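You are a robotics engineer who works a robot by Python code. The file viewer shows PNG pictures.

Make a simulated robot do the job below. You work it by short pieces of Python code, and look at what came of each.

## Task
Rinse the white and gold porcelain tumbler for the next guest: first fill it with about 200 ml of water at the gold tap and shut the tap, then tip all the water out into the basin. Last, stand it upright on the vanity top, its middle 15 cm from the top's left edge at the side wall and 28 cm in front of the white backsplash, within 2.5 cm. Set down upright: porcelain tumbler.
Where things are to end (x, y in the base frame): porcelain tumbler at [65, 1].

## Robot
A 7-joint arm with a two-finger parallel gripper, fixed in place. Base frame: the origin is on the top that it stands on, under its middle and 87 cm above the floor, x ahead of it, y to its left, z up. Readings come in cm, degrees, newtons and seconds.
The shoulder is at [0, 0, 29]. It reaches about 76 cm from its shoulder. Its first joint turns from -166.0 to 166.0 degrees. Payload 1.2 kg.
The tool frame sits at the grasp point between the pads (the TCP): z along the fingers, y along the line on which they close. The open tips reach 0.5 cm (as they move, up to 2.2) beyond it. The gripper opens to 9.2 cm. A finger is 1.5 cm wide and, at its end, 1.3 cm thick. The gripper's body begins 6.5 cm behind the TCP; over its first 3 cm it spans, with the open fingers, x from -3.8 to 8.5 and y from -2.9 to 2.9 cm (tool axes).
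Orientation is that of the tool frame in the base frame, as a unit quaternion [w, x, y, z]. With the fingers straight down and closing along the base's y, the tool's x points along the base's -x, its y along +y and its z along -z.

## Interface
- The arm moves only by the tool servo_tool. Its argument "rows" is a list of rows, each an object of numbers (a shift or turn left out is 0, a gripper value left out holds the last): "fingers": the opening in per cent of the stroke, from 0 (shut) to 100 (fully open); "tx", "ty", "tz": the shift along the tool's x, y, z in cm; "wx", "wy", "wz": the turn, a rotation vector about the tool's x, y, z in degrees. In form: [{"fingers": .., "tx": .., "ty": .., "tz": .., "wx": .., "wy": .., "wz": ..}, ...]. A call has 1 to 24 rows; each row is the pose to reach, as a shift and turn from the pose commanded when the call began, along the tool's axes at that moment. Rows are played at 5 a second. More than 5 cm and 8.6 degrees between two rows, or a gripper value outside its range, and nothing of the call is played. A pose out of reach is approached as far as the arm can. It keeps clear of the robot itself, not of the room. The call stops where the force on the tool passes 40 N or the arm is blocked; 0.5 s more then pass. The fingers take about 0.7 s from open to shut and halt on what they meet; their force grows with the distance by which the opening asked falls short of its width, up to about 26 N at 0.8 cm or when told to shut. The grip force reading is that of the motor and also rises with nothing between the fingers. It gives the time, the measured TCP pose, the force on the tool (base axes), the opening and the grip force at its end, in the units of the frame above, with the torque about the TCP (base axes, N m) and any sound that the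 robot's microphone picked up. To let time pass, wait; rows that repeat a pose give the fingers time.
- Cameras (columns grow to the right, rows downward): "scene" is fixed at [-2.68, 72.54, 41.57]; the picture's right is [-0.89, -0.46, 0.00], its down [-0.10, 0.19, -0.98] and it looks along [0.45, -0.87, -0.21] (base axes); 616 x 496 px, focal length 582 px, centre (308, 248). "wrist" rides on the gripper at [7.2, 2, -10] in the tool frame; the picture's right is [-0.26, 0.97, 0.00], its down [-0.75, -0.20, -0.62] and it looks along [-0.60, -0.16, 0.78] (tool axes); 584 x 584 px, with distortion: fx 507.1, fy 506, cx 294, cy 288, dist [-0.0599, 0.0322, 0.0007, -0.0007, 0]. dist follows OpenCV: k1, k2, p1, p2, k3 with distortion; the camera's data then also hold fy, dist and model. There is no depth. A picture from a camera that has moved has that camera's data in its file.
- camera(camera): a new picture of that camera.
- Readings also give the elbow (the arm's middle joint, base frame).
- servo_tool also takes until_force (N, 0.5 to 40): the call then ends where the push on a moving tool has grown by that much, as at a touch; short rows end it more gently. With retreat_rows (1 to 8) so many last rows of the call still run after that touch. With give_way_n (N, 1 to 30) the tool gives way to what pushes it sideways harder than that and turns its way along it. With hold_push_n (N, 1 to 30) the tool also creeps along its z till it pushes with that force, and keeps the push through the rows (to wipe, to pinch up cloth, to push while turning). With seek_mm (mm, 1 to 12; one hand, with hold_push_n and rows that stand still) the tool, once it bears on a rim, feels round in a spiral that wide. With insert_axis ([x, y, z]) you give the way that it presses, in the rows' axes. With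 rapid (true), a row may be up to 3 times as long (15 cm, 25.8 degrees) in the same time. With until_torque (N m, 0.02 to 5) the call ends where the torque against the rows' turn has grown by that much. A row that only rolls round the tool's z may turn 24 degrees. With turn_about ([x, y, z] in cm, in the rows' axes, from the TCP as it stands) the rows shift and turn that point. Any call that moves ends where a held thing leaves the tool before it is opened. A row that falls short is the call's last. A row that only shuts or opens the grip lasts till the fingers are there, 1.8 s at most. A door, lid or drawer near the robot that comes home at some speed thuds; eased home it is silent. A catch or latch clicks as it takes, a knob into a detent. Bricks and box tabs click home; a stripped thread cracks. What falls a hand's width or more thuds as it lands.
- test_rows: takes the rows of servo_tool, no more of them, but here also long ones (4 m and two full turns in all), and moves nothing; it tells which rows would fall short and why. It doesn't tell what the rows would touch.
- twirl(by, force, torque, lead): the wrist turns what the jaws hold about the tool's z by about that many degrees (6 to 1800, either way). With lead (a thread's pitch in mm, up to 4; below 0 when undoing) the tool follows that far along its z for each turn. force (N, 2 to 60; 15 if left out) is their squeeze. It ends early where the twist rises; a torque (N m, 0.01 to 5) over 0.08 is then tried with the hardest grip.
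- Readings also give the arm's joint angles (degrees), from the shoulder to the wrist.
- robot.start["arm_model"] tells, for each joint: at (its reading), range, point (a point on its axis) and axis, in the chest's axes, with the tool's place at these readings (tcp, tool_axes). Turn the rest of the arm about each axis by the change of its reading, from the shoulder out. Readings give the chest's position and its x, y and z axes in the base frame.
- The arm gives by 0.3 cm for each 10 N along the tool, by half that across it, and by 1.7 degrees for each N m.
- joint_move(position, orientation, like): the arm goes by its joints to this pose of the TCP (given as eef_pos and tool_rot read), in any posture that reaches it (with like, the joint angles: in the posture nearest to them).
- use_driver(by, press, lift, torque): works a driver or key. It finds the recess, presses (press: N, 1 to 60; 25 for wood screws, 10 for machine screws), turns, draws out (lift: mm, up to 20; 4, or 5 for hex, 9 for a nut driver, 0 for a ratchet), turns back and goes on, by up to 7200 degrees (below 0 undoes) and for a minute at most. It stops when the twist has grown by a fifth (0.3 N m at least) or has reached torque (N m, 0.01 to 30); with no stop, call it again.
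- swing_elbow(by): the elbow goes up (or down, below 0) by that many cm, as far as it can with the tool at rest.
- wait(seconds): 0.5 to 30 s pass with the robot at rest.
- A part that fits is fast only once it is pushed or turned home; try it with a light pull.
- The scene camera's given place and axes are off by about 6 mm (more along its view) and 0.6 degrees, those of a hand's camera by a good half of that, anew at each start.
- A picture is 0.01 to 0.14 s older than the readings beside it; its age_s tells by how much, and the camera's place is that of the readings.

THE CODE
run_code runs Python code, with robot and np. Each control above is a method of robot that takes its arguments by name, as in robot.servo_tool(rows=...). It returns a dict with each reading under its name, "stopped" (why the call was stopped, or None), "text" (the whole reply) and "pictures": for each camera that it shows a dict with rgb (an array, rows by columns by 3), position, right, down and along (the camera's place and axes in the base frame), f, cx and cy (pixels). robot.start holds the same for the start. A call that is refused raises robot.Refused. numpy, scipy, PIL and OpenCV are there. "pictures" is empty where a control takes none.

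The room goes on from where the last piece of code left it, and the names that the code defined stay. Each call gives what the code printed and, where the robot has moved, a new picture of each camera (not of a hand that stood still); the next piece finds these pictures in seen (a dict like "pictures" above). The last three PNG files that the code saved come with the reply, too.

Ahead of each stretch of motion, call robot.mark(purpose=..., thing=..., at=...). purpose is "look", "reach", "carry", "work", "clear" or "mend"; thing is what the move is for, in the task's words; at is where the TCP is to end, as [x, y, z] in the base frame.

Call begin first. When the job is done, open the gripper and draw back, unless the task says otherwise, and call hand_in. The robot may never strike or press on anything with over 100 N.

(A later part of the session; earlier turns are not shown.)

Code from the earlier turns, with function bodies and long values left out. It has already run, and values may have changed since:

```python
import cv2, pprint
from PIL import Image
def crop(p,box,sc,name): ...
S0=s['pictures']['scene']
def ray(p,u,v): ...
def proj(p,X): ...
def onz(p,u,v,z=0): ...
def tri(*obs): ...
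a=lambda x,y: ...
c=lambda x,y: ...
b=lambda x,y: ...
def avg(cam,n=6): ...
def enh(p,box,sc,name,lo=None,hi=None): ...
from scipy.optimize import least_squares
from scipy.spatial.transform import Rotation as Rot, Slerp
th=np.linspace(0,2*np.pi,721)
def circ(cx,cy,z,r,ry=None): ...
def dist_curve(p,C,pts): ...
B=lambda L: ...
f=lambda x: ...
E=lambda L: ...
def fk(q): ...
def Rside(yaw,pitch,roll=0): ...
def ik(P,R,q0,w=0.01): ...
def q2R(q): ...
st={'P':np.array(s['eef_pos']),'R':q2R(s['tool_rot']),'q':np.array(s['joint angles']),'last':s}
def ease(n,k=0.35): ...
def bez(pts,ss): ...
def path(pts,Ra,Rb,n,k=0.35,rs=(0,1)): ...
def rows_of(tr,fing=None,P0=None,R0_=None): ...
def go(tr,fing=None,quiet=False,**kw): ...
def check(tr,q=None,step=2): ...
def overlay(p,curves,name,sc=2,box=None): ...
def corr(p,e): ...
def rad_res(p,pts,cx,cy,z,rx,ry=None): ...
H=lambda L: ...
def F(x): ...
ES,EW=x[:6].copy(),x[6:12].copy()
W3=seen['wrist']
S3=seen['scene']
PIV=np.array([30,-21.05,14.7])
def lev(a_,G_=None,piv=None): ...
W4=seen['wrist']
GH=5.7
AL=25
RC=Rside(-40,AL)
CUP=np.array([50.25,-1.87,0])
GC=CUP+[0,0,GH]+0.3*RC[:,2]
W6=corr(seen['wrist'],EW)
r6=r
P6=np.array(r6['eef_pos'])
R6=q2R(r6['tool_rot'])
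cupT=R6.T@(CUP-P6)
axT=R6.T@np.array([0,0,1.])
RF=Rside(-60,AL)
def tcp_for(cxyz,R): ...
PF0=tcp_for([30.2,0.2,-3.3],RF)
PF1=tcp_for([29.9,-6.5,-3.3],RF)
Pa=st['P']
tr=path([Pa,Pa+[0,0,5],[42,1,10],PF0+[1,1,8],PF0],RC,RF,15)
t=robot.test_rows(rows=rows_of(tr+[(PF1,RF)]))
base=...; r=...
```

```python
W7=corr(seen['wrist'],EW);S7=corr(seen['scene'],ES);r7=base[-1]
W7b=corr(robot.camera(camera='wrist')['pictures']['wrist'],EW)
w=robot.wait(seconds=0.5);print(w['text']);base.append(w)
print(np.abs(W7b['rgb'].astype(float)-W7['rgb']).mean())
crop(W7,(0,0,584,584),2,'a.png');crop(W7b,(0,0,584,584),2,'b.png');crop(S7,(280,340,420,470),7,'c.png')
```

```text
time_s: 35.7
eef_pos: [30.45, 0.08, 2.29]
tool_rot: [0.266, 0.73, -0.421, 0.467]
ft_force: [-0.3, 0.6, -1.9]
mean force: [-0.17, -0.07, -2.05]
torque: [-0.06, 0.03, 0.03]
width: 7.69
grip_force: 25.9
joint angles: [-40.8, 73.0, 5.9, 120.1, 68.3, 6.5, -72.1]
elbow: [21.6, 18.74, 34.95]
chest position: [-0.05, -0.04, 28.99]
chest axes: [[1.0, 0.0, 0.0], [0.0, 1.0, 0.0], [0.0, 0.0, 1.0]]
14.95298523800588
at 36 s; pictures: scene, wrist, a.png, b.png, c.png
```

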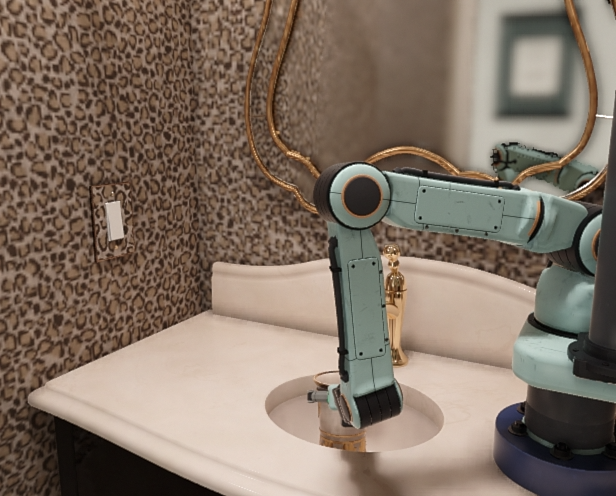

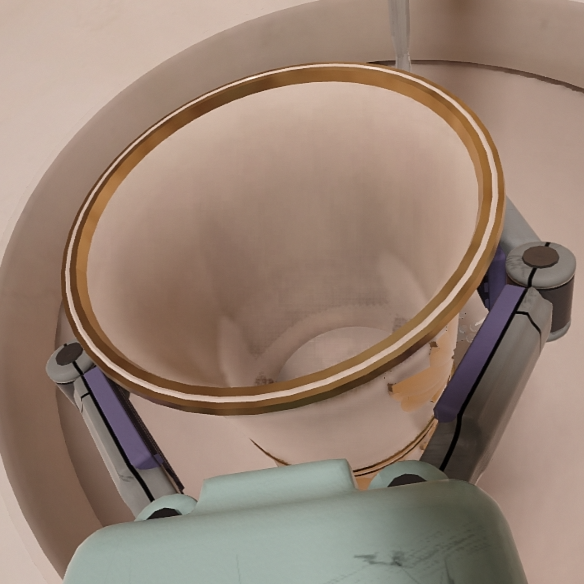

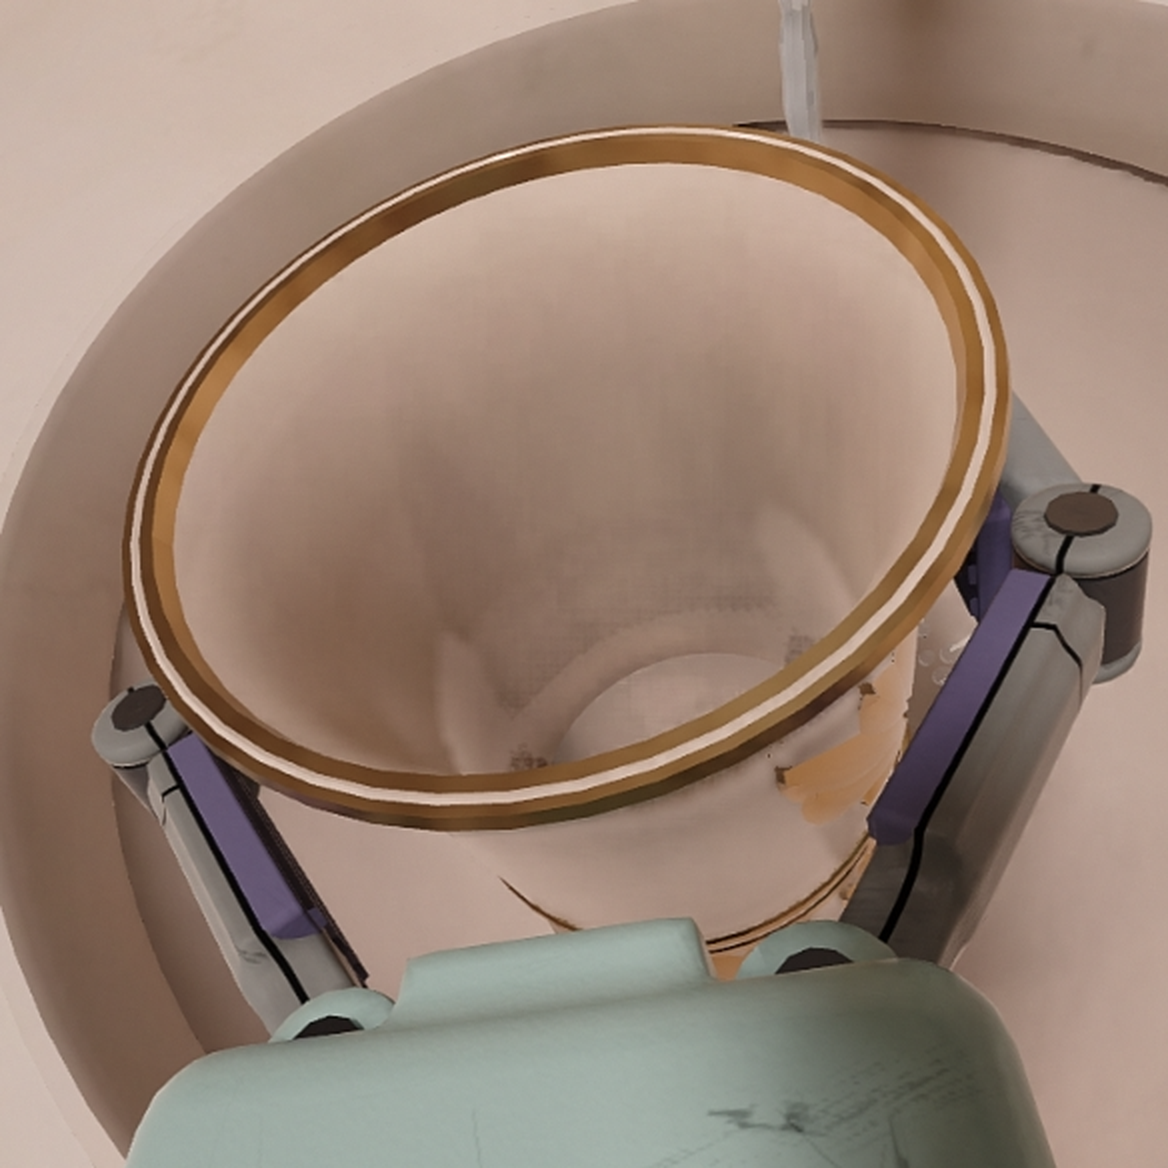

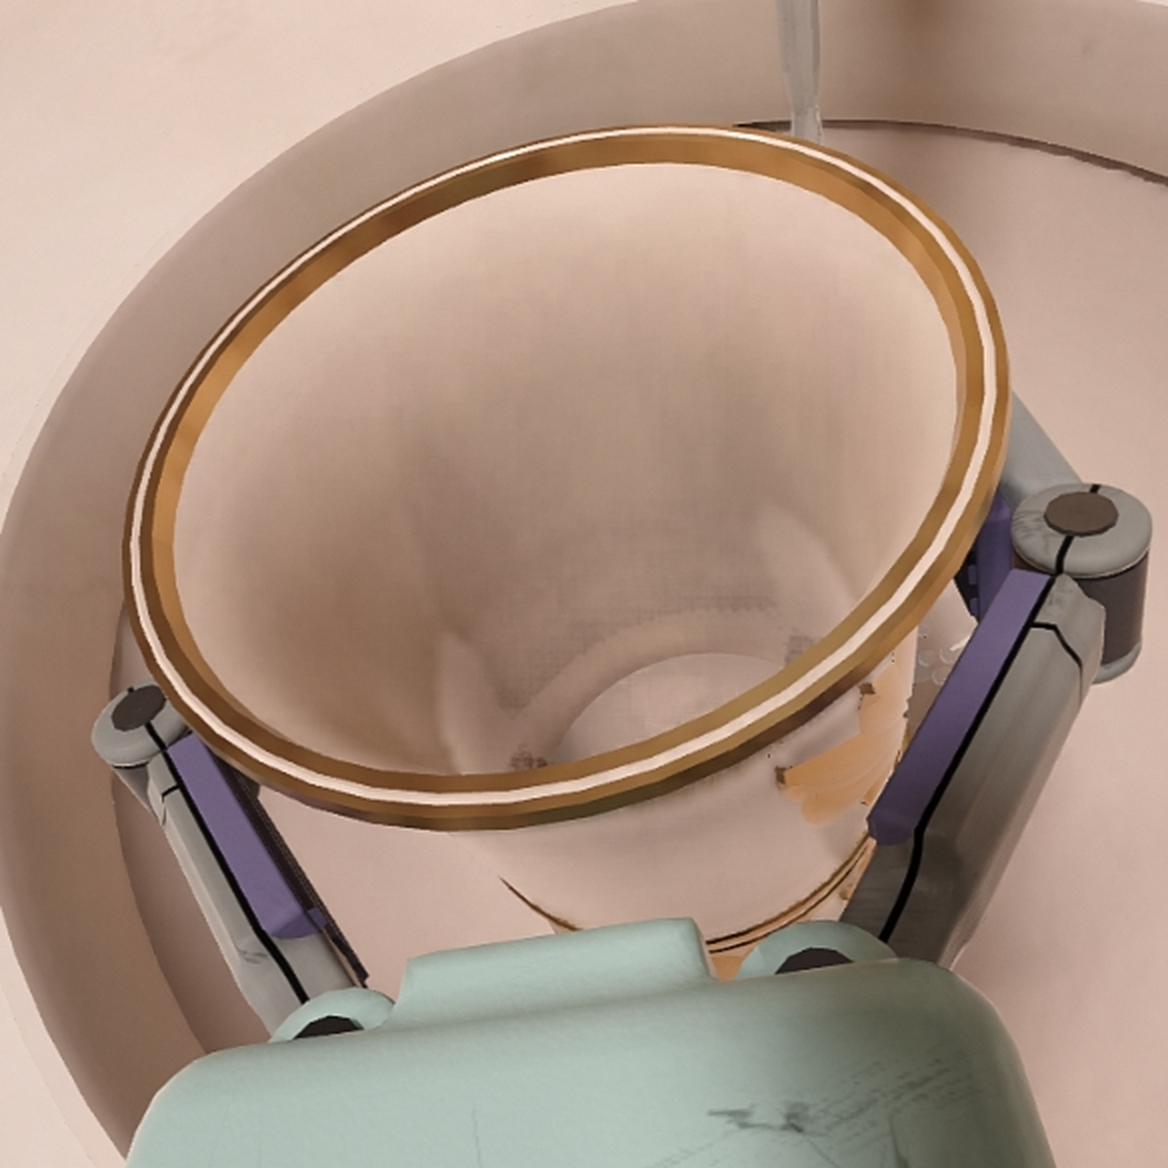

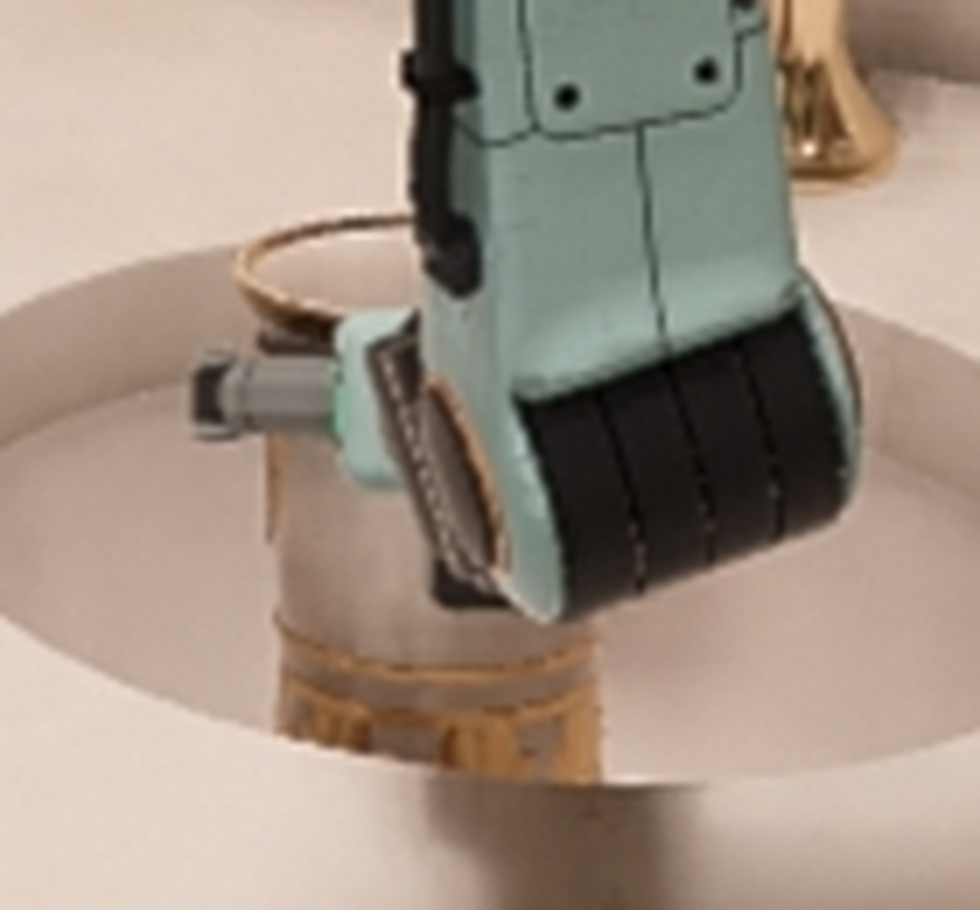

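```python
def frame_cam(p,Pc,Rc):
    q=dict(p);q['position']=Rc.T@(p['position']-Pc)
    for k in ('right','down','along'):q[k]=Rc.T@p[k]
    return q
def pose(x): return x[:3],Rot.from_rotvec([x[3],x[4],0],degrees=True).as_matrix()
w6=H([(50,122),(120,45),(1000,10),(1040,170),(1000,335),(900,482),(780,603),(600,697),(400,752),(250,752),(100,712),(10,655)])
fl6=[(140+x/3,120+y/3) for x,y in [(316,650),(335,570),(400,480),(500,418),(600,400),(700,416),(755,445)]]
ring6=H([(500,815),(560,840),(620,847),(700,835),(780,795),(850,725)])
bot6=H([(560,860),(620,888),(690,895),(780,868),(850,805),(886,720)])
def F6(x):
    p=frame_cam(W6,np.r_[x[:2],0],np.eye(3))
    return np.r_[rad_res(p,w6,0,0,x[2],x[3]),rad_res(p,fl6,0,0,x[4],x[5]),rad_res(p,ring6,0,0,x[6],x[7]),rad_res(p,bot6,0,0,0,x[8]),(x[2]-11.3)/.1]
f6=least_squares(F6,[*CUP[:2],11.3,4.3,1,3,3.9,3.5,3.47]);print(f6.x,f6.fun);CM=f6.x[2:]
w7=H([(131,560),(165,435),(250,317),(400,200),(500,157),(680,130),(850,170),(950,260),(990,380),(960,510),(850,643),(700,738),(500,797),(350,787),(220,725),(155,648)])
fl7=H([(560,755),(590,705),(650,663),(710,653),(770,662)])
ring7=H([(502,880),(530,907),(570,927),(730,940),(800,907),(860,845)])
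def fitcup(W,wp,fp,rp,x0,bp=[]):
    def F7(x):
        p=frame_cam(W,*pose(x));return np.r_[rad_res(p,wp,0,0,*CM[0:2]),rad_res(p,fp,0,0,*CM[2:4]),rad_res(p,rp,0,0,*CM[4:6]),rad_res(p,bp,0,0,0,CM[6])]
    return least_squares(F7,x0)
f7=fitcup(W7,w7,fl7,ring7,[30.2,.2,-6,0,0]);print(f7.x,f7.fun)
P7=np.array(r7['eef_pos']);R7=q2R(r7['tool_rot']);Pc,Rc=pose(f7.x)
print('TCP in cup frame',Rc.T@(P7-Pc),'axis',Rc[:,2]*100,'axis in tool',R7.T@Rc[:,2]*100,axT*100)
```

```text
[50.24 -1.95 11.34  4.33  0.86  3.04  3.68  3.44  3.53] [-1.4   0.2   0.24 -0.09 -0.62 -2.2   2.32 -0.57  0.04 -0.84  0.17  2.19
 -0.42  0.37  0.05 -0.06 -0.29  0.23  0.12 -0.25 -0.23 -0.54 -0.44 -0.19
  1.63 -1.06 -0.79 -0.31  0.21  0.51  1.39  0.44]
[29.54  1.65 -6.07  8.56  4.45] [ 1.9  -1.6  -2.71  0.46  1.52  1.48  0.1  -1.95  0.54  2.   -0.28 -1.34
  0.72 -0.17 -1.04  0.37 -2.75 -0.37  1.22  0.32  0.43  2.27  1.78 -0.69
 -0.47 -0.49 -0.99]
TCP in cup frame [ 0.26 -0.31  8.54] axis [  7.73 -14.87  98.59] axis in tool [ 96.45   0.33 -26.4 ] [ 90.71  -0.2  -42.09]
at 36 s; pictures: none, as the robot has not moved
```

```python
import time
cP=R7.T@(Pc-P7);cA=R7.T@Rc[:,2];cR=R7.T@Rc
AL2=np.degrees(np.arctan2(-cA[2],cA[0]));RF2=Rside(-60,AL2);print(AL2,RF2@cA)
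tcp2=lambda c_,R:np.array(c_,float)-R@cP
PF1=tcp2([29.85,-6.6,-3.5],RF2);PF0=tcp2([31.0,0.2,-3.3],RF2)
hz=np.array([.86,3.7,5.1,6.8,7.9,9.2,10.5]);rz=np.array([3.04,3.1,3.17,3.28,3.38,3.57,3.9])
hs=np.arange(.86,10.2,.04);rs_=np.interp(hs,hz,rz);Vs=np.r_[0,np.cumsum(np.pi*rs_[1:]**2*.04)]
camc=frame_cam(W7,Pc,Rc);az0=np.arctan2(-camc['position'][1],-camc['position'][0]);az=az0+np.radians(np.linspace(-50,50,61))
grid=np.stack([rs_[:,None]*np.cos(az),rs_[:,None]*np.sin(az),hs[:,None]+0*az],-1)
uv=proj(camc,grid.reshape(-1,3)).reshape(len(hs),-1,2).astype(np.float32)-.5
def unwrap(rgb): return np.log(cv2.remap(cv2.GaussianBlur(rgb.astype(np.float32),(0,0),1),uv[...,0],uv[...,1],cv2.INTER_LINEAR)+5)
def level(rgb,ref):
    D=unwrap(rgb)-ref;D=np.stack([D.mean(2),2*(D[...,2]-D[...,0])],-1);k=6
    C=np.concatenate([np.zeros((1,)+D.shape[1:]),np.cumsum(D,0)])
    E_=(2*C[k:-k]-C[:-2*k]-C[2*k:])/k
    sc=np.linalg.norm(np.median(E_,1),axis=1);i=int(np.argmax(sc));return hs[i+k],Vs[i+k],sc[i]
t=time.time();print(level(W7b['rgb'],unwrap(W7['rgb'])),time.time()-t,np.interp(200,Vs,hs))
trin=path([st['P'],PF1],st['R'],RF2,7,k=.5)
print(np.array([P+R@(cP+11.34*cA) for P,R in trin]))
trout=path([PF1,PF0],RF2,RF2,6,k=.5)
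print(np.array([P+R@(cP+11.34*cA) for P,R in trout]))
print(robot.test_rows(rows=rows_of(trin+trout))['text'])
overlay(camc,[(grid[i],'red') for i in range(0,len(hs),25)],'a.png',2)
```

```text
15.310193230254168 [-0. -0.  1.]
(np.float64(4.220000000000003), np.float64(99.9573207087164), np.float64(0.005870536118908233)) 0.025903701782226562 7.296480264803911
[[30.29 -0.38  5.2 ]
 [30.23 -1.23  5.56]
 [30.12 -2.6   6.15]
 [30.   -4.17  6.81]
 [29.9  -5.53  7.39]
 [29.84 -6.38  7.74]
 [29.82 -6.62  7.84]]
[[29.88 -6.27  7.85]
 [30.08 -5.04  7.89]
 [30.39 -3.22  7.94]
 [30.7  -1.39  7.99]
 [30.91 -0.17  8.03]
 [30.97  0.18  8.04]]
every row is in reach
at 40 s; pictures: scene, wrist, a.png
```

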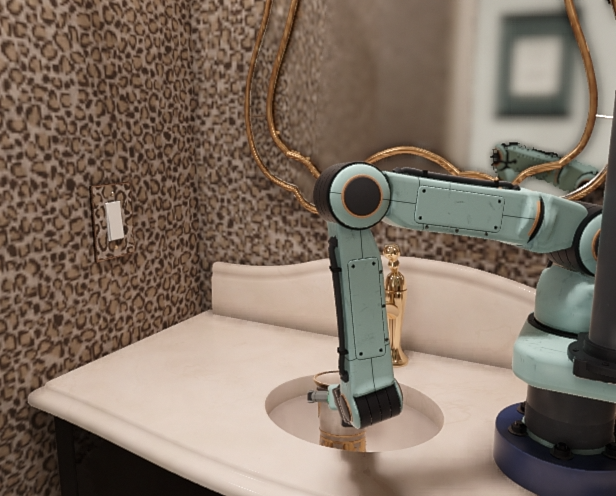

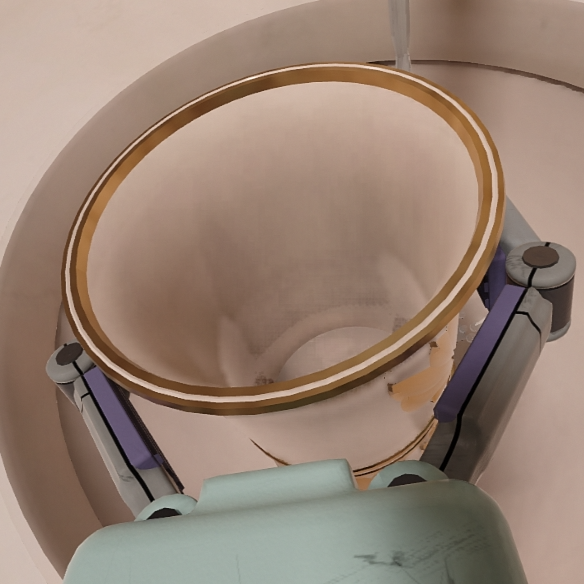

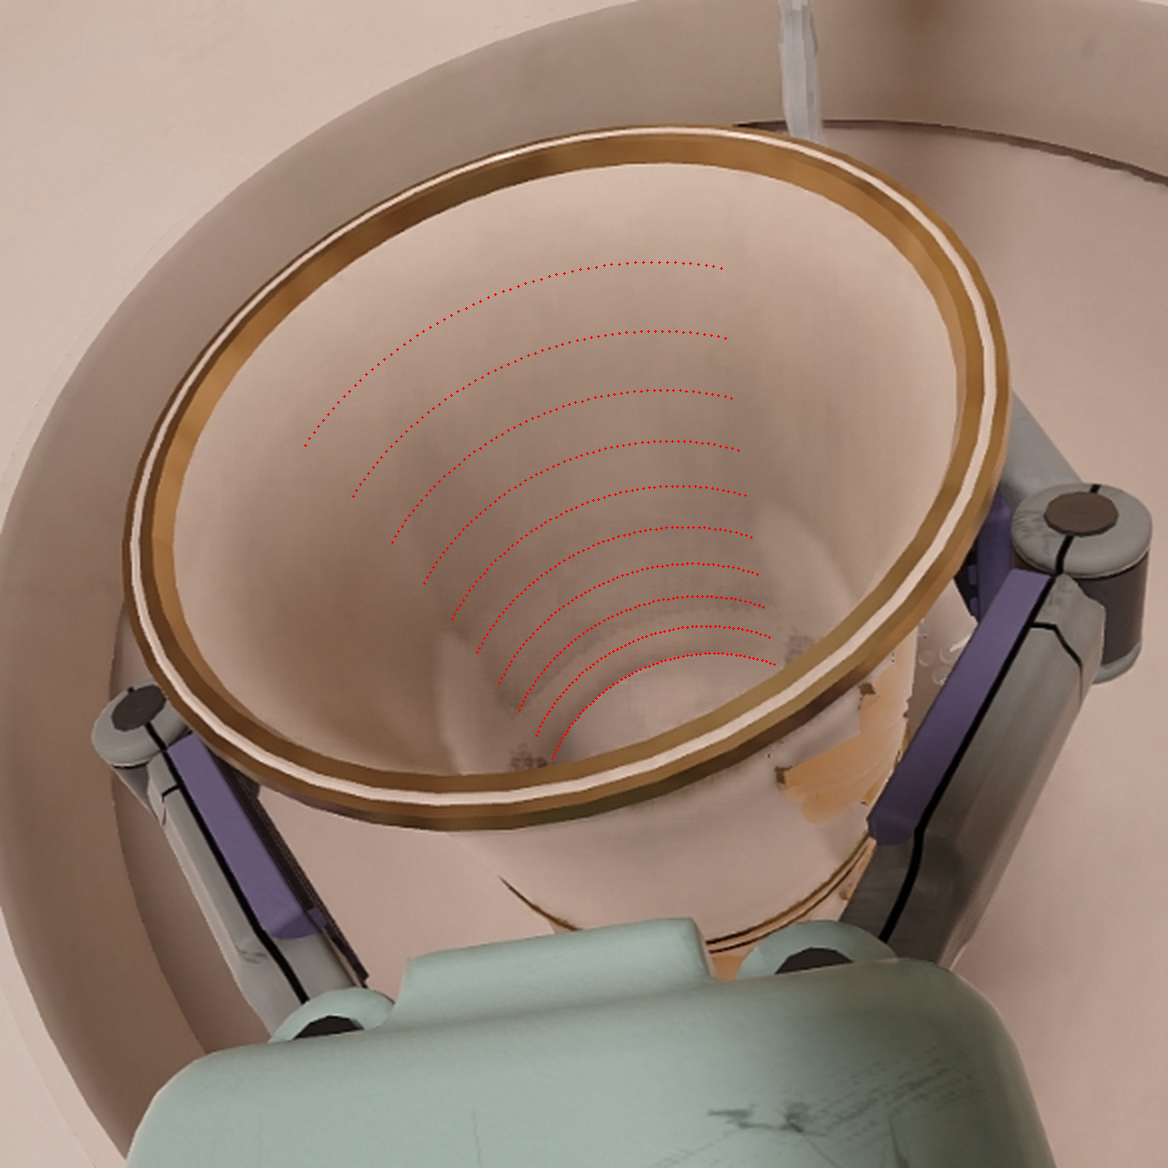

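```python
def estimate(log,pics,t0):
    A=[];y=[];wt=[]
    for tm,fz,dur in log:
        A.append([1,-0.00981*max(0,tm-t0)]);y.append(fz);wt.append(np.sqrt(dur/.5)/.25)
    A=np.array(A)*np.array(wt)[:,None];y=np.array(y)*wt
    C=np.linalg.inv(A.T@A);xf=C@A.T@y;Qf,sf=xf[1],np.sqrt(C[1,1])
    Qv=None;L=np.array([[p[0]-t0,p[2][1]] for p in pics[1:] if p[2][2]>0.02]).reshape(-1,2)
    if len(L)>=4:
        best=max((np.abs(L[:,1]-q_*L[:,0])<12 for q_ in L[:,1]/L[:,0]),key=lambda m:m.sum())
        if best.sum()>=4 and np.ptp(L[best,1])>30: Qv=(L[best,0]@L[best,1])/(L[best,0]@L[best,0])
    ws=[1/sf**2,1/15**2];qs=[Qf,25]
    if Qv and abs(Qv-Qf)<3*sf+.2*Qv: ws.append(1/(.07*Qv)**2);qs.append(Qv)
    return float(np.average(qs,weights=ws)),Qf,sf,Qv
log=[(w['time_s']-.25,w['mean force'][2],.5) for w in base]
w=robot.wait(seconds=1.5);log.append((w['time_s']-.75,w['mean force'][2],1.5));print('empty',w['mean force'])
estimate(log+[(100,-3,.5)],[],99)
robot.mark(purpose='work',thing='porcelain tumbler (fill at the gold tap)',at=PF1.round(1).tolist())
pics=[]
try:
    r=go(trin,0,quiet=True);t0=r['time_s']-1.0;now=r['time_s'];ref=None
    while not r['stopped']:
        p=robot.camera(camera='wrist')['pictures']['wrist']
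        if ref is None: ref=unwrap(p['rgb'])
        pics.append((now+.05,p,level(p['rgb'],ref)))
        w=robot.wait(seconds=.5);now=w['time_s'];log.append((now-.25,w['mean force'][2],.5))
        Q,Qf,sf,Qv=estimate(log,pics,t0);left=200/max(Q,3)-(now-t0)-1.05
        print(round(now-t0,1),w['mean force'][2],w['width'],np.array(pics[-1][2]),'Q %.1f Qf %.1f+-%.1f'%(Q,Qf,sf),Qv)
        if left<0.3 or now-t0>35: break
        if left<0.9: w=robot.wait(seconds=max(.5,round(left-.1,1)));log.append((w['time_s']-.3,w['mean force'][2],.5));break
finally:
    robot.mark(purpose='carry',thing='porcelain tumbler',at=PF0.round(1).tolist())
    r=go(trout)
t1=r['time_s']-.85;print('in stream',t1-t0,estimate(log,pics,t0))
w=robot.wait(seconds=2);print(w['text']);r8=w
```

```text
empty [0.1, 0.18, -2.25]
1.8 -2.83 7.69 [1.1  6.98 0.  ] Q 29.9 Qf 36.5+-17.6 None
2.5 -2.64 7.69 [ 1.78 26.89  0.31] Q 23.3 Qf 22.5+-10.5 None
3.2 -2.79 7.69 [ 2.82 57.7   0.31] Q 20.7 Qf 19.6+-7.5 None
4.0 -2.93 7.69 [ 1.7  24.54  0.3 ] Q 19.3 Qf 18.5+-5.7 None
4.7 -3.18 7.69 [ 4.14 97.5   0.32] Q 19.8 Qf 19.3+-4.5 None
5.4 -3.57 7.69 [  4.66 113.57   0.34] Q 22.0 Qf 21.8+-3.8 None
6.1 -3.46 7.69 [  5.22 131.17   0.36] Q 23.4 Qf 21.4+-3.2 23.897382561170353
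6.8 -3.8 7.69 [  5.54 141.4    0.38] Q 23.2 Qf 22.2+-2.8 23.594234500933375
time_s: 55.8
eef_pos: [31.26, -0.19, 5.35]
tool_rot: [0.302, 0.69, -0.396, 0.526]
ft_force: [-1.1, -0.8, -4.5]
torque: [-0.02, 0.0, -0.02]
width: 7.69
grip_force: 25.7
joint angles: [-50.0, 74.5, -3.0, 118.3, 67.6, 13.7, -72.5]
elbow: [18.6, 21.88, 33.83]
joints allow a turn about the tool's z of: [240.0, -100.0]
chest position: [-0.05, -0.04, 28.99]
chest axes: [[1.0, 0.0, 0.0], [0.0, 1.0, 0.0], [0.0, 0.0, 1.0]]
err [ 0.03 -0.07  0.11] [0.04 0.03 0.29]
in stream 8.549999999999997 (23.058743087543647, np.float64(21.825998295301936), np.float64(2.4525873200507635), np.float64(23.594234500933375))
time_s: 57.9
eef_pos: [31.27, -0.29, 5.27]
tool_rot: [0.302, 0.69, -0.396, 0.526]
ft_force: [-0.1, -0.2, -4.4]
mean force: [0.2, -0.14, -4.26]
torque: [-0.01, -0.02, -0.01]
width: 7.69
grip_force: 25.4
joint angles: [-50.0, 74.3, -2.9, 118.4, 67.6, 13.8, -72.5]
elbow: [18.6, 21.88, 33.83]
chest position: [-0.05, -0.04, 28.99]
chest axes: [[1.0, 0.0, 0.0], [0.0, 1.0, 0.0], [0.0, 0.0, 1.0]]
at 58 s; pictures: scene, wrist
```

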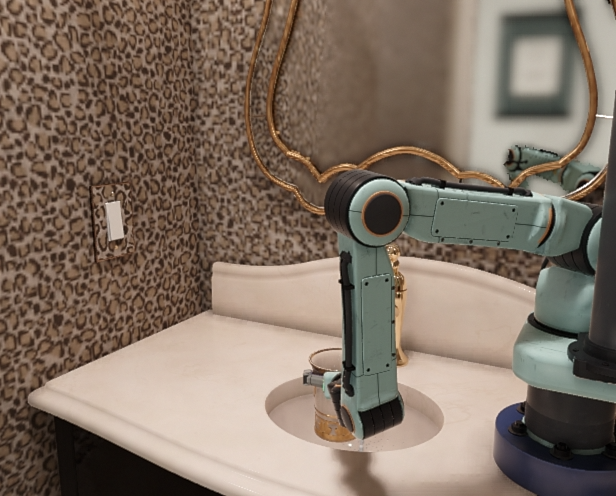

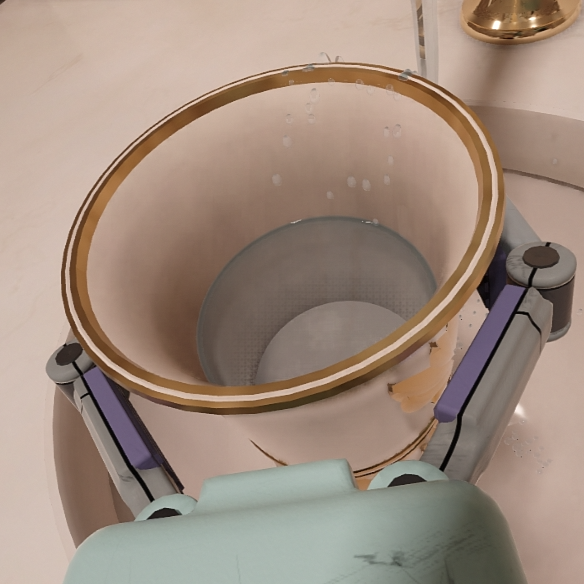

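```python
W8=seen['wrist'];print(level(W8['rgb'],unwrap(W7['rgb'])))
RC2=Rside(-42,AL2);PARK=np.array([49.3,-1.2,0]);PD=tcp2(PARK+[0,0,.5],RC2);Pa=st['P']
tr=path([Pa,Pa+[0,1,9],[40,1.5,13],PD+[0,0,5],PD],RF2,RC2,16)
print(np.array([P+R@cP for P,R in tr]))
robot.mark(purpose='carry',thing='porcelain tumbler',at=(PD-[0,0,.5]).round(1).tolist())
r=go(tr)
if not r['stopped'] and abs(r['width']-7.69)<.1:
    r=go([(PD-[0,0,.15*i],RC2) for i in range(1,7)],until_force=3)
```

```text
(np.float64(7.100000000000006), np.float64(193.2042704719653), np.float64(0.36047852114212825))
[[31.    0.22 -3.12]
 [31.03  0.3  -2.44]
 [31.2   0.44 -1.24]
 [31.76  0.63  0.36]
 [32.98  0.82  1.95]
 [34.78  0.91  3.13]
 [36.82  0.86  3.83]
 [38.95  0.71  4.21]
 [41.1   0.47  4.34]
 [43.24  0.15  4.26]
 [45.35 -0.24  3.94]
 [47.23 -0.65  3.33]
 [48.59 -0.99  2.39]
 [49.19 -1.16  1.34]
 [49.3  -1.2   0.68]
 [49.3  -1.2   0.5 ]]
time_s: 61.8
eef_pos: [49.73, -1.34, 9.09]
tool_rot: [0.215, 0.742, -0.285, 0.567]
ft_force: [-0.2, 0.2, -3.2]
torque: [-0.02, 0.0, 0.0]
width: 7.69
grip_force: 26.3
joint angles: [-37.3, 71.2, -17.4, 98.3, 55.5, -9.8, -104.0]
elbow: [22.94, 16.46, 35.51]
joints allow a turn about the tool's z of: [280.0, -100.0]
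chest position: [-0.05, -0.04, 28.99]
chest axes: [[1.0, 0.0, -0.0001], [0.0, 1.0, 0.0], [0.0001, 0.0, 1.0]]
err [0.11 0.1  0.05] [ 0.18 -0.15  0.16]
time_s: 63.3
eef_pos: [49.65, -1.41, 8.73]
tool_rot: [0.215, 0.743, -0.285, 0.567]
ft_force: [0.0, 0.1, -3.5]
torque: [0.01, -0.03, 0.02]
width: 7.69
grip_force: 26.0
joint angles: [-37.2, 71.9, -17.4, 97.8, 55.4, -9.9, -103.7]
elbow: [23.13, 16.73, 35.13]
joints allow a turn about the tool's z of: [280.0, -110.0]
chest position: [-0.05, -0.04, 28.99]
chest axes: [[1.0, 0.0, -0.0001], [0.0, 1.0, 0.0], [0.0001, 0.0, 1.0]]
stopped in row 5: the force on the tool changed by as much as was asked; the commanded pose now lies on the row's line, as far along as the tool got
err [0.03 0.03 0.59] [ 0.21 -0.09  0.19]
at 63 s; pictures: scene, wrist
```

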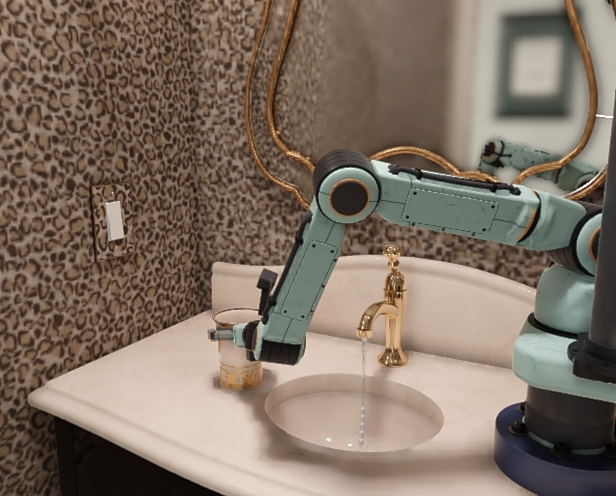

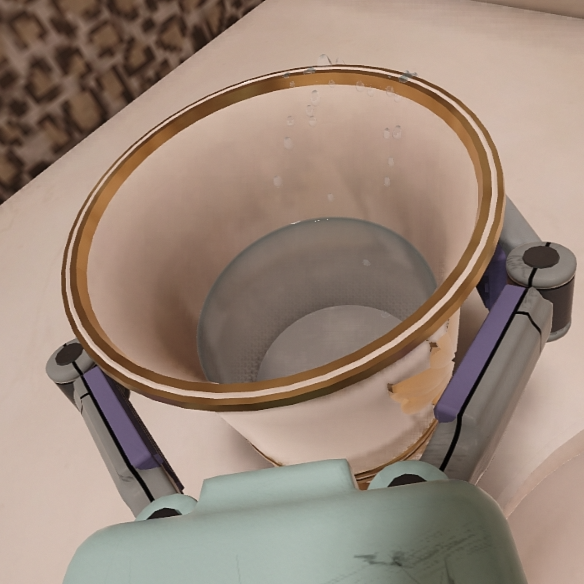

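```python
oz=np.array([0,2.4,3.7,5.1,6.8,7.9,9.2,10.3,11.3]);orr=np.array([3.53,3.45,3.5,3.52,3.62,3.73,3.93,4.15,4.46])
def fclear(tr,f,cup):
    out=[]
    for (P,R),ff in zip(tr,f):
        pts=np.array([[x,sg*ff*.046,z] for x in(-.75,.75) for sg in(-1,1) for z in np.arange(-3,.6+(100-ff)*.03,.5)])@R.T+P-cup
        rr=np.hypot(pts[:,0],pts[:,1])-np.interp(pts[:,2],oz,orr);dz=np.maximum(pts[:,2]-11.4,0)
        out.append(np.where(dz>0,np.hypot(np.maximum(rr,0),dz),rr).min())
    return np.array(out)
Pa=np.array([PD[0],PD[1],st['P'][2]-.03]);st['P']=Pa;st['R']=RC2;Pb=Pa-[0,0,.15]
h=RC2[:,2]*[1,1,0];h/=np.linalg.norm(h)
GL,RL=lev(9)
tr=path([Pb,Pb-10*h,Pb-14*h,[35,-2,32],GL-RL[:,2]*9,GL-RL[:,2]*5,GL],RC2,RL,20,rs=(.12,.85))
f=np.interp(np.arange(20),[0,7,16,19],[100,100,54,48])
cl=fclear(tr,f,PARK);print(cl);print(np.array([RL.T@(P-GL) for P,R in tr[-7:]]))
if cl.min()>.35:
    robot.mark(purpose='clear',thing='porcelain tumbler',at=Pb.round(1).tolist())
    r=go([(Pb,RC2),(Pb,RC2)],[88,100])
    robot.mark(purpose='reach',thing='gold tap lever',at=GL.round(1).tolist())
    if not r['stopped'] and r['width']>9: r=go(tr+[(GL,RL)]*2,np.r_[f,44,25])
```

```text
[ 0.59  0.63  0.81  1.59  2.65  3.22  4.35  5.76  7.75  9.98 11.94 14.32
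 16.66 18.59 20.25 21.09 21.33 21.28 21.31 21.37]
[[-4.07 -1.71 -7.72]
 [-1.82 -0.8  -6.22]
 [-0.53 -0.24 -4.18]
 [-0.09 -0.04 -2.28]
 [-0.01 -0.   -0.92]
 [-0.   -0.   -0.19]
 [ 0.    0.    0.  ]]
time_s: 64.2
eef_pos: [49.66, -1.45, 8.73]
tool_rot: [0.215, 0.741, -0.284, 0.569]
ft_force: [-0.1, 0.6, 0.3]
torque: [0.0, 0.0, -0.03]
width: 9.18
grip_force: 0.0
joint angles: [-37.2, 72.2, -17.4, 97.6, 55.5, -9.9, -103.6]
elbow: [23.1, 16.58, 35.15]
joints allow a turn about the tool's z of: [280.0, -110.0]
chest position: [-0.05, -0.04, 28.99]
chest axes: [[1.0, 0.0, 0.0], [0.0, 1.0, 0.0], [0.0, 0.0, 1.0]]
err [ 0.04 -0.01  0.18] [ 0.03 -0.36  0.26]
time_s: 70.2
eef_pos: [29.96, -18.51, 21.26]
tool_rot: [0.163, 0.689, -0.687, 0.165]
ft_force: [0.2, 0.1, 0.2]
mean force: [-0.1, 0.15, 0.14]
torque: [0.02, 0.04, 0.0]
width: 2.88
grip_force: 15.2
joint angles: [-6.6, 18.0, -24.1, 120.5, 22.1, 33.0, -120.0]
elbow: [11.48, 0.14, 55.6]
joints allow a turn about the tool's z of: [290.0, -50.0]
chest position: [-0.05, -0.04, 28.99]
chest axes: [[1.0, 0.0, 0.0], [0.0, 1.0, 0.0], [0.0, 0.0, 1.0]]
err [-0.04 -0.16  0.01] [ 0.18 -0.12  0.2 ]
at 70 s; pictures: scene, wrist
```

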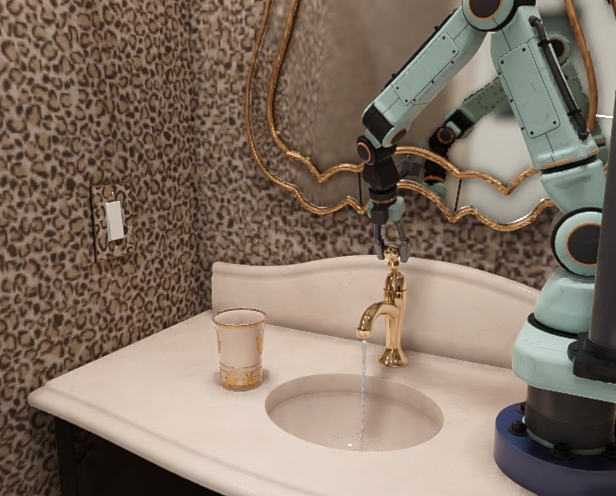

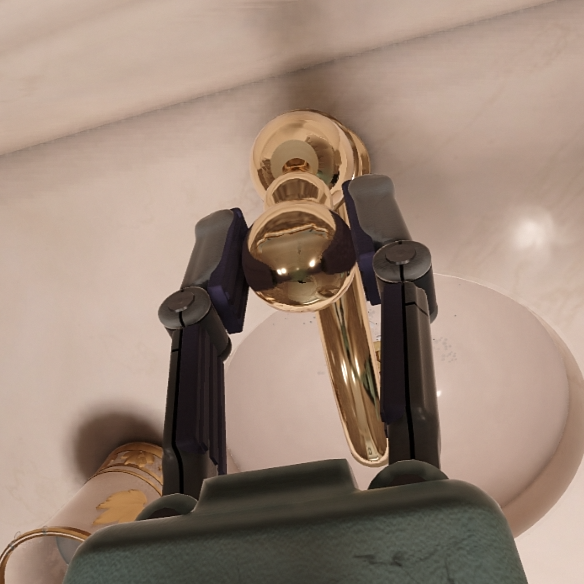

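```python
W9=seen['wrist'];S9=seen['scene']
robot.mark(purpose='work',thing='gold tap lever',at=lev(0)[0].round(1).tolist())
r=go([lev(a_) for a_ in (8,6.3,4.5,3,2,1,0,-1,-2,-3)],until_force=8)
```

```text
time_s: 73.1
eef_pos: [30.04, -17.72, 20.68]
tool_rot: [-0.229, -0.667, 0.67, -0.23]
ft_force: [-0.5, -0.9, 0.8]
torque: [-0.02, -0.06, 0.03]
width: 2.88
grip_force: 15.6
joint angles: [-14.1, 21.5, -22.2, 124.2, 33.6, 26.7, -114.0]
elbow: [12.92, 1.87, 55.1]
joints allow a turn about the tool's z of: [280.0, -60.0]
chest position: [-0.05, -0.04, 28.99]
chest axes: [[1.0, 0.0, 0.0], [0.0, 1.0, 0.0], [0.0, 0.0, 1.0]]
stopped in row 10: the force on the tool changed by as much as was asked; the commanded pose now lies on the row's line, as far along as the tool got
err [ 0.04 -0.67  0.14] [ 1.1  -0.16 -0.2 ]
at 73 s; pictures: scene, wrist
```

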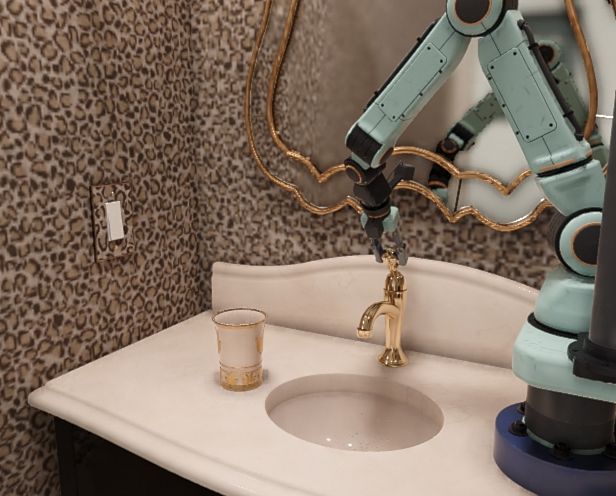

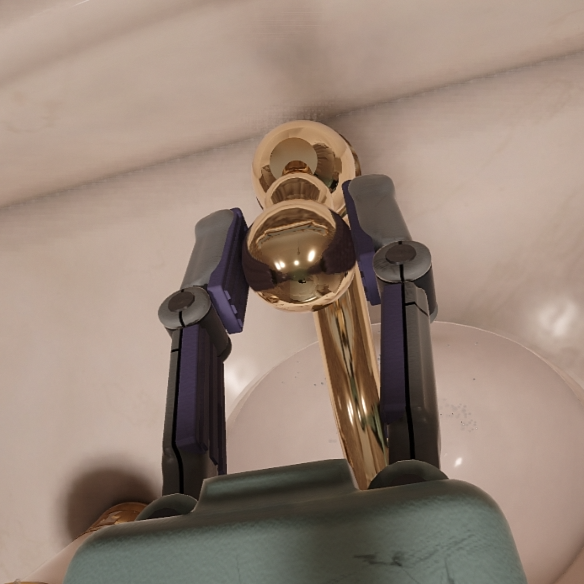

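```python
W10=seen['wrist'];S10=seen['scene'];r10=r
for p,uv_ in ((W3,(300.5,251)),(W4,(300.5,251)),(W9,(300.5,255.5)),(W10,(300.5,255))):
    o,d_=ray(corr(p,EW),*uv_);X=o+13.0*d_;print(X,np.degrees(np.arctan2(X[1]-PIV[1],X[2]-PIV[2])))
im=np.concatenate([p['rgb'][235:460,340:420] for p in (S3,S10)],1);Image.fromarray(im).resize((800,1125),Image.LANCZOS).save('a.png')
ga,gb=[p['rgb'].astype(np.float32) for p in (S0,S10)];up=lambda g,bx:cv2.resize((g[...,0]-g[...,2])[bx[1]:bx[3],bx[0]:bx[2]],None,fx=6,fy=6,interpolation=cv2.INTER_CUBIC)
m=cv2.matchTemplate(up(gb,(205,345,275,400)),up(ga,(213,355,263,391)),cv2.TM_CCOEFF_NORMED);_,mv,_,ml=cv2.minMaxLoc(m);du=np.array(ml)/6-[8,10]
Sc=corr(S0,ES);u0=proj(Sc,np.array([50.24,-1.92,2]))[0];CUP2=onz(Sc,*(u0+du),2)*[1,1,0];print(mv,du,CUP2)
overlay(corr(W9,EW),[(circ(*CUP2[:2],11.3,4.46),'red'),(circ(*CUP2[:2],0,3.53),'blue')],'b.png',5,(0,400,200,584))
AL3=20;RC3=Rside(-42,AL3);GC3=CUP2+[0,0,GH]+.3*RC3[:,2]
cP3=RC3.T@(CUP2-GC3);cA3=RC3.T@np.array([0,0,1.])
def pourpose(roll,cP_=None,cA_=None):
    cP_=cP3 if cP_ is None else cP_;cA_=cA3 if cA_ is None else cA_
    R=Rside(-68,np.interp(roll,[0,130],[AL3,12]),roll);A=R@cA_
    dn=np.array([0,0,-1.])+A*A[2];dn/=np.linalg.norm(dn)
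    L=np.array([np.interp(roll,[30,130],[31.5,31]),np.interp(roll,[30,130],[1.5,1.5]),np.interp(roll,[30,60,90,130],[10.5,7.3,5.6,5.0])])
    return L-4.46*dn-11.3*A-R@cP_,R
def cupclear(P,R,cP_=None,cA_=None):
    cP_=cP3 if cP_ is None else cP_;cA_=cA3 if cA_ is None else cA_
    A=R@cA_;e1=R[:,1];e2=np.cross(A,e1);t_=th[::20]
    X=np.concatenate([P+R@cP_+z*A+r_*(np.cos(t_)[:,None]*e1+np.sin(t_)[:,None]*e2) for z,r_ in zip(oz,orr)])
    ins=np.maximum(0,1-np.hypot((X[:,0]-29.44)/13.6,(X[:,1]+1.74)/11.8))*11.8
    top=np.hypot(ins,np.maximum(X[:,2],0)).min()
    sp=min(np.linalg.norm(X-c_,axis=1).min() for c_ in np.array([[30,-7.1,9.8],[30,-7.2,11],[30,-8.5,12],[30,-11,12.3]]))-1.3
    return np.array([np.degrees(np.arccos(np.clip(A[2],-1,1))),top,sp])
trp=[pourpose(a_) for a_ in range(30,131,10)]
q=check(trp,np.array([-45,72,0,118,67,10,-50.]))
print(np.array([cupclear(*p) for p in trp]))
trl=path([GC3,GC3+[0,0,6],trp[0][0]+[6,0,2],trp[0][0]],RC3,trp[0][1],13,rs=(.2,1))
print(np.array([cupclear(*p) for p in trl]))
for yw in (-15,-20,-25,-30):
    RE=Rside(yw,AL3);print(yw,ik(np.array([65,1,0])-RE@cP3,RE,np.array([-25,72,-8,80,50,-15,-120.])))
```

```text
[ 30.   -17.72  20.47] 29.991215481789208
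[ 29.95 -18.37  20.98] 23.096683727991035
[ 29.88 -18.61  20.81] 21.762155844000343
[ 29.96 -17.63  20.35] 31.200124423866747
0.9917584657669067 [3.5 3.5] [48.92 -1.03  0.  ]
0 [38.01  2.76  7.6 ] [-45.  71.  -5.  96.  70.  24. -66.] 0.02 ymin 0.8 zmin 4.1 elb [20. 20. 35.]
2 [38.54  2.49  7.77] [-43.  72.  -4.  94.  73.  23. -48.] 0.0 ymin 1.3 zmin 3.0 elb [21. 19. 35.]
4 [38.28  2.03  8.49] [-42.  72.  -2.  96.  76.  22. -28.] 0.0 ymin 0.5 zmin 2.8 elb [21. 19. 35.]
6 [37.26  1.5   9.49] [-41.  70.   0. 100.  79.  21.  -6.] 0.0 ymin -0.7 zmin 3.5 elb [21. 18. 36.]
8 [35.6   1.02 10.88] [-40.  67.   3. 105.  81.  20.  17.] 0.01 ymin -1.7 zmin 5.1 elb [21. 18. 37.]
10 [33.53  0.77 11.66] [-41.  66.   5. 111.  83.  21.  41.] 0.01 ymin -2.2 zmin 4.5 elb [21. 18. 38.]
max step 1.1208363333514104 10.01886901887108
[[ 28.38   1.97   5.47]
 [ 37.87   1.77   5.21]
 [ 47.36   1.73   4.89]
 [ 56.84   1.96   4.57]
 [ 66.3    3.04   4.15]
 [ 75.73   4.28   3.68]
 [ 85.1    5.57   3.22]
 [ 94.39   7.25   2.94]
 [103.57   8.4    2.9 ]
 [112.57   8.24   3.24]
 [121.31   8.05   3.54]]
[[ 0.    0.17 14.15]
 [ 0.    0.82 14.16]
 [ 0.    1.9  14.14]
 [ 1.07  3.05 13.8 ]
 [ 4.96  3.56 12.74]
 [ 8.86  3.51 11.46]
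 [12.74  3.23 10.14]
 [16.6   2.94  8.85]
 [20.42  2.58  7.65]
 [23.87  2.26  6.66]
 [26.49  2.07  5.95]
 [27.98  2.    5.57]
 [28.38  1.97  5.47]]
-15 (array([ -19.9 ,   82.1 ,  -20.62,   62.64,   21.81,  -20.97, -139.82]), np.float64(0.016706936583212574))
-20 (array([ -20.29,   83.46,  -18.15,   58.6 ,   27.59,  -15.5 , -138.72]), np.float64(0.018673459136786162))
-25 (array([ -20.78,   85.57,  -16.55,   53.17,   32.76,   -9.31, -138.09]), np.float64(0.02631895431358312))
-30 (array([ -21.41,   88.67,  -16.24,   45.89,   37.29,   -2.  , -137.87]), np.float64(0.04294112246213488))
at 73 s; pictures: a.png, b.png
```

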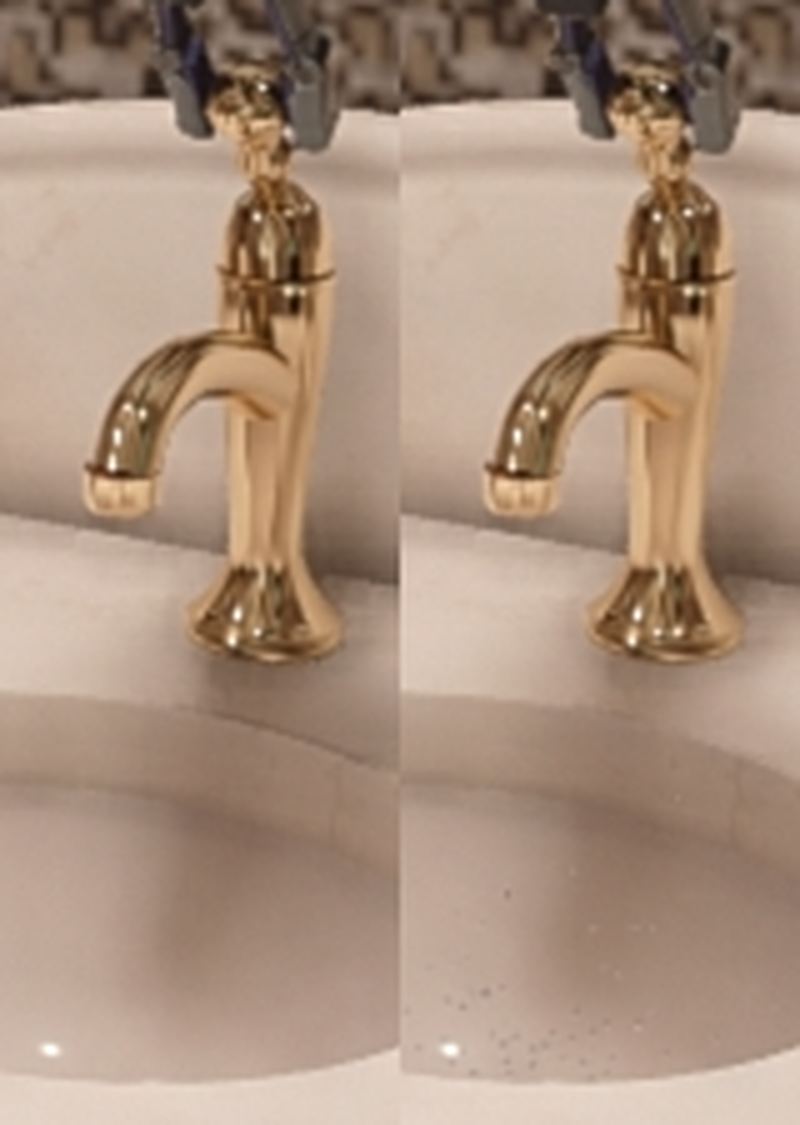

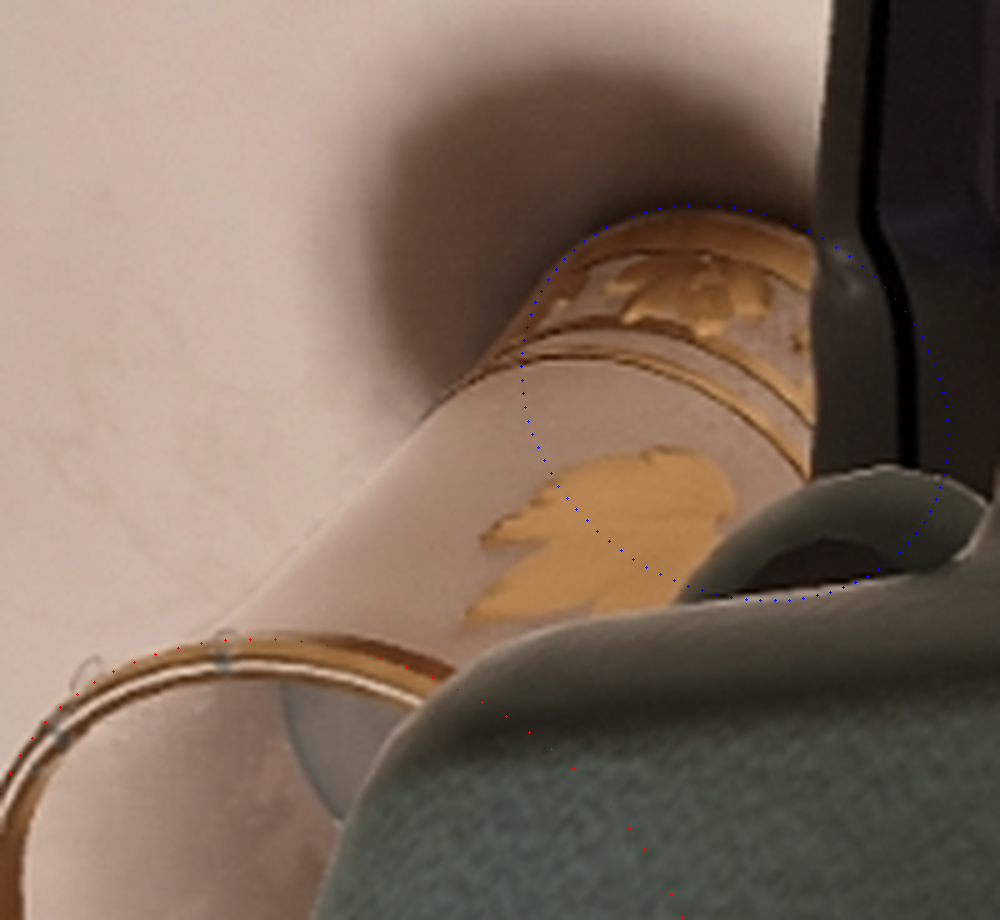

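```python
rr=r10;Pa=np.array(rr['eef_pos'])+[-.03,.08,-.03];Ra=q2R(rr['tool_rot']);st['P']=Pa;st['R']=Ra
preC=GC3-RC3[:,2]*6.5
tr=path([Pa,Pa-Ra[:,2]*9,[35,0,25],preC-RC3[:,2]*6+[0,0,1],preC],Ra,RC3,16,rs=(0.08,0.92))
f=np.interp(np.arange(16),[0,3,11],[58,58,100]);cl=fclear(tr,f,CUP2);print(cl)
robot.mark(purpose='clear',thing='gold tap lever',at=Pa.round(1).tolist())
go([(Pa,Ra)],[56],quiet=True)
robot.mark(purpose='reach',thing='porcelain tumbler',at=GC3.round(1).tolist())
r=go(tr,f)
e=np.array(r['eef_pos'])-preC
if not r['stopped'] and np.linalg.norm(e)<1.2:
    st['P']=np.array(r['eef_pos'])-[.04,.02,.08];st['R']=q2R(r['tool_rot'])
    tr=path([st['P'],GC3-RC3[:,2]*4,GC3],st['R'],RC3,6,k=.45)+[(GC3,RC3)]*3
    r=go(tr,[100]*6+[80,66,0])
```

```text
[20.33 20.25 19.81 18.73 16.88 14.63 12.53 10.19  7.92  6.28  4.77  3.96
  4.    3.66  3.21  3.07]
time_s: 77.6
eef_pos: [44.39, 3.24, 7.84]
tool_rot: [0.205, 0.765, -0.293, 0.536]
ft_force: [-0.2, 0.1, -0.2]
torque: [-0.01, -0.03, -0.02]
width: 9.22
grip_force: 0.0
joint angles: [-43.4, 67.7, -11.4, 106.3, 58.5, -5.2, -98.6]
elbow: [20.6, 18.67, 37.37]
joints allow a turn about the tool's z of: [270.0, -80.0]
chest position: [-0.05, -0.04, 28.99]
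chest axes: [[1.0, 0.0, 0.0], [0.0, 1.0, 0.0], [0.0, 0.0, 1.0]]
err [-0.2   0.37  0.02] [ 0.   -0.04  0.1 ]
time_s: 80.6
eef_pos: [49.38, -1.31, 5.7]
tool_rot: [0.205, 0.764, -0.294, 0.536]
ft_force: [-0.2, 1.6, 0.4]
mean force: [0.77, 0.63, 1.82]
torque: [0.0, 0.0, 0.0]
width: 6.97
grip_force: 25.7
joint angles: [-35.8, 73.5, -15.9, 96.6, 52.0, -9.6, -104.4]
elbow: [23.64, 16.28, 34.13]
joints allow a turn about the tool's z of: [290.0, -110.0]
chest position: [-0.05, -0.04, 28.99]
chest axes: [[1.0, 0.0, 0.0], [0.0, 1.0, 0.0], [0.0, 0.0, 1.0]]
err [ 0.25 -0.09  0.1 ] [ 0.04 -0.12 -0.02]
at 81 s; pictures: scene, wrist
```

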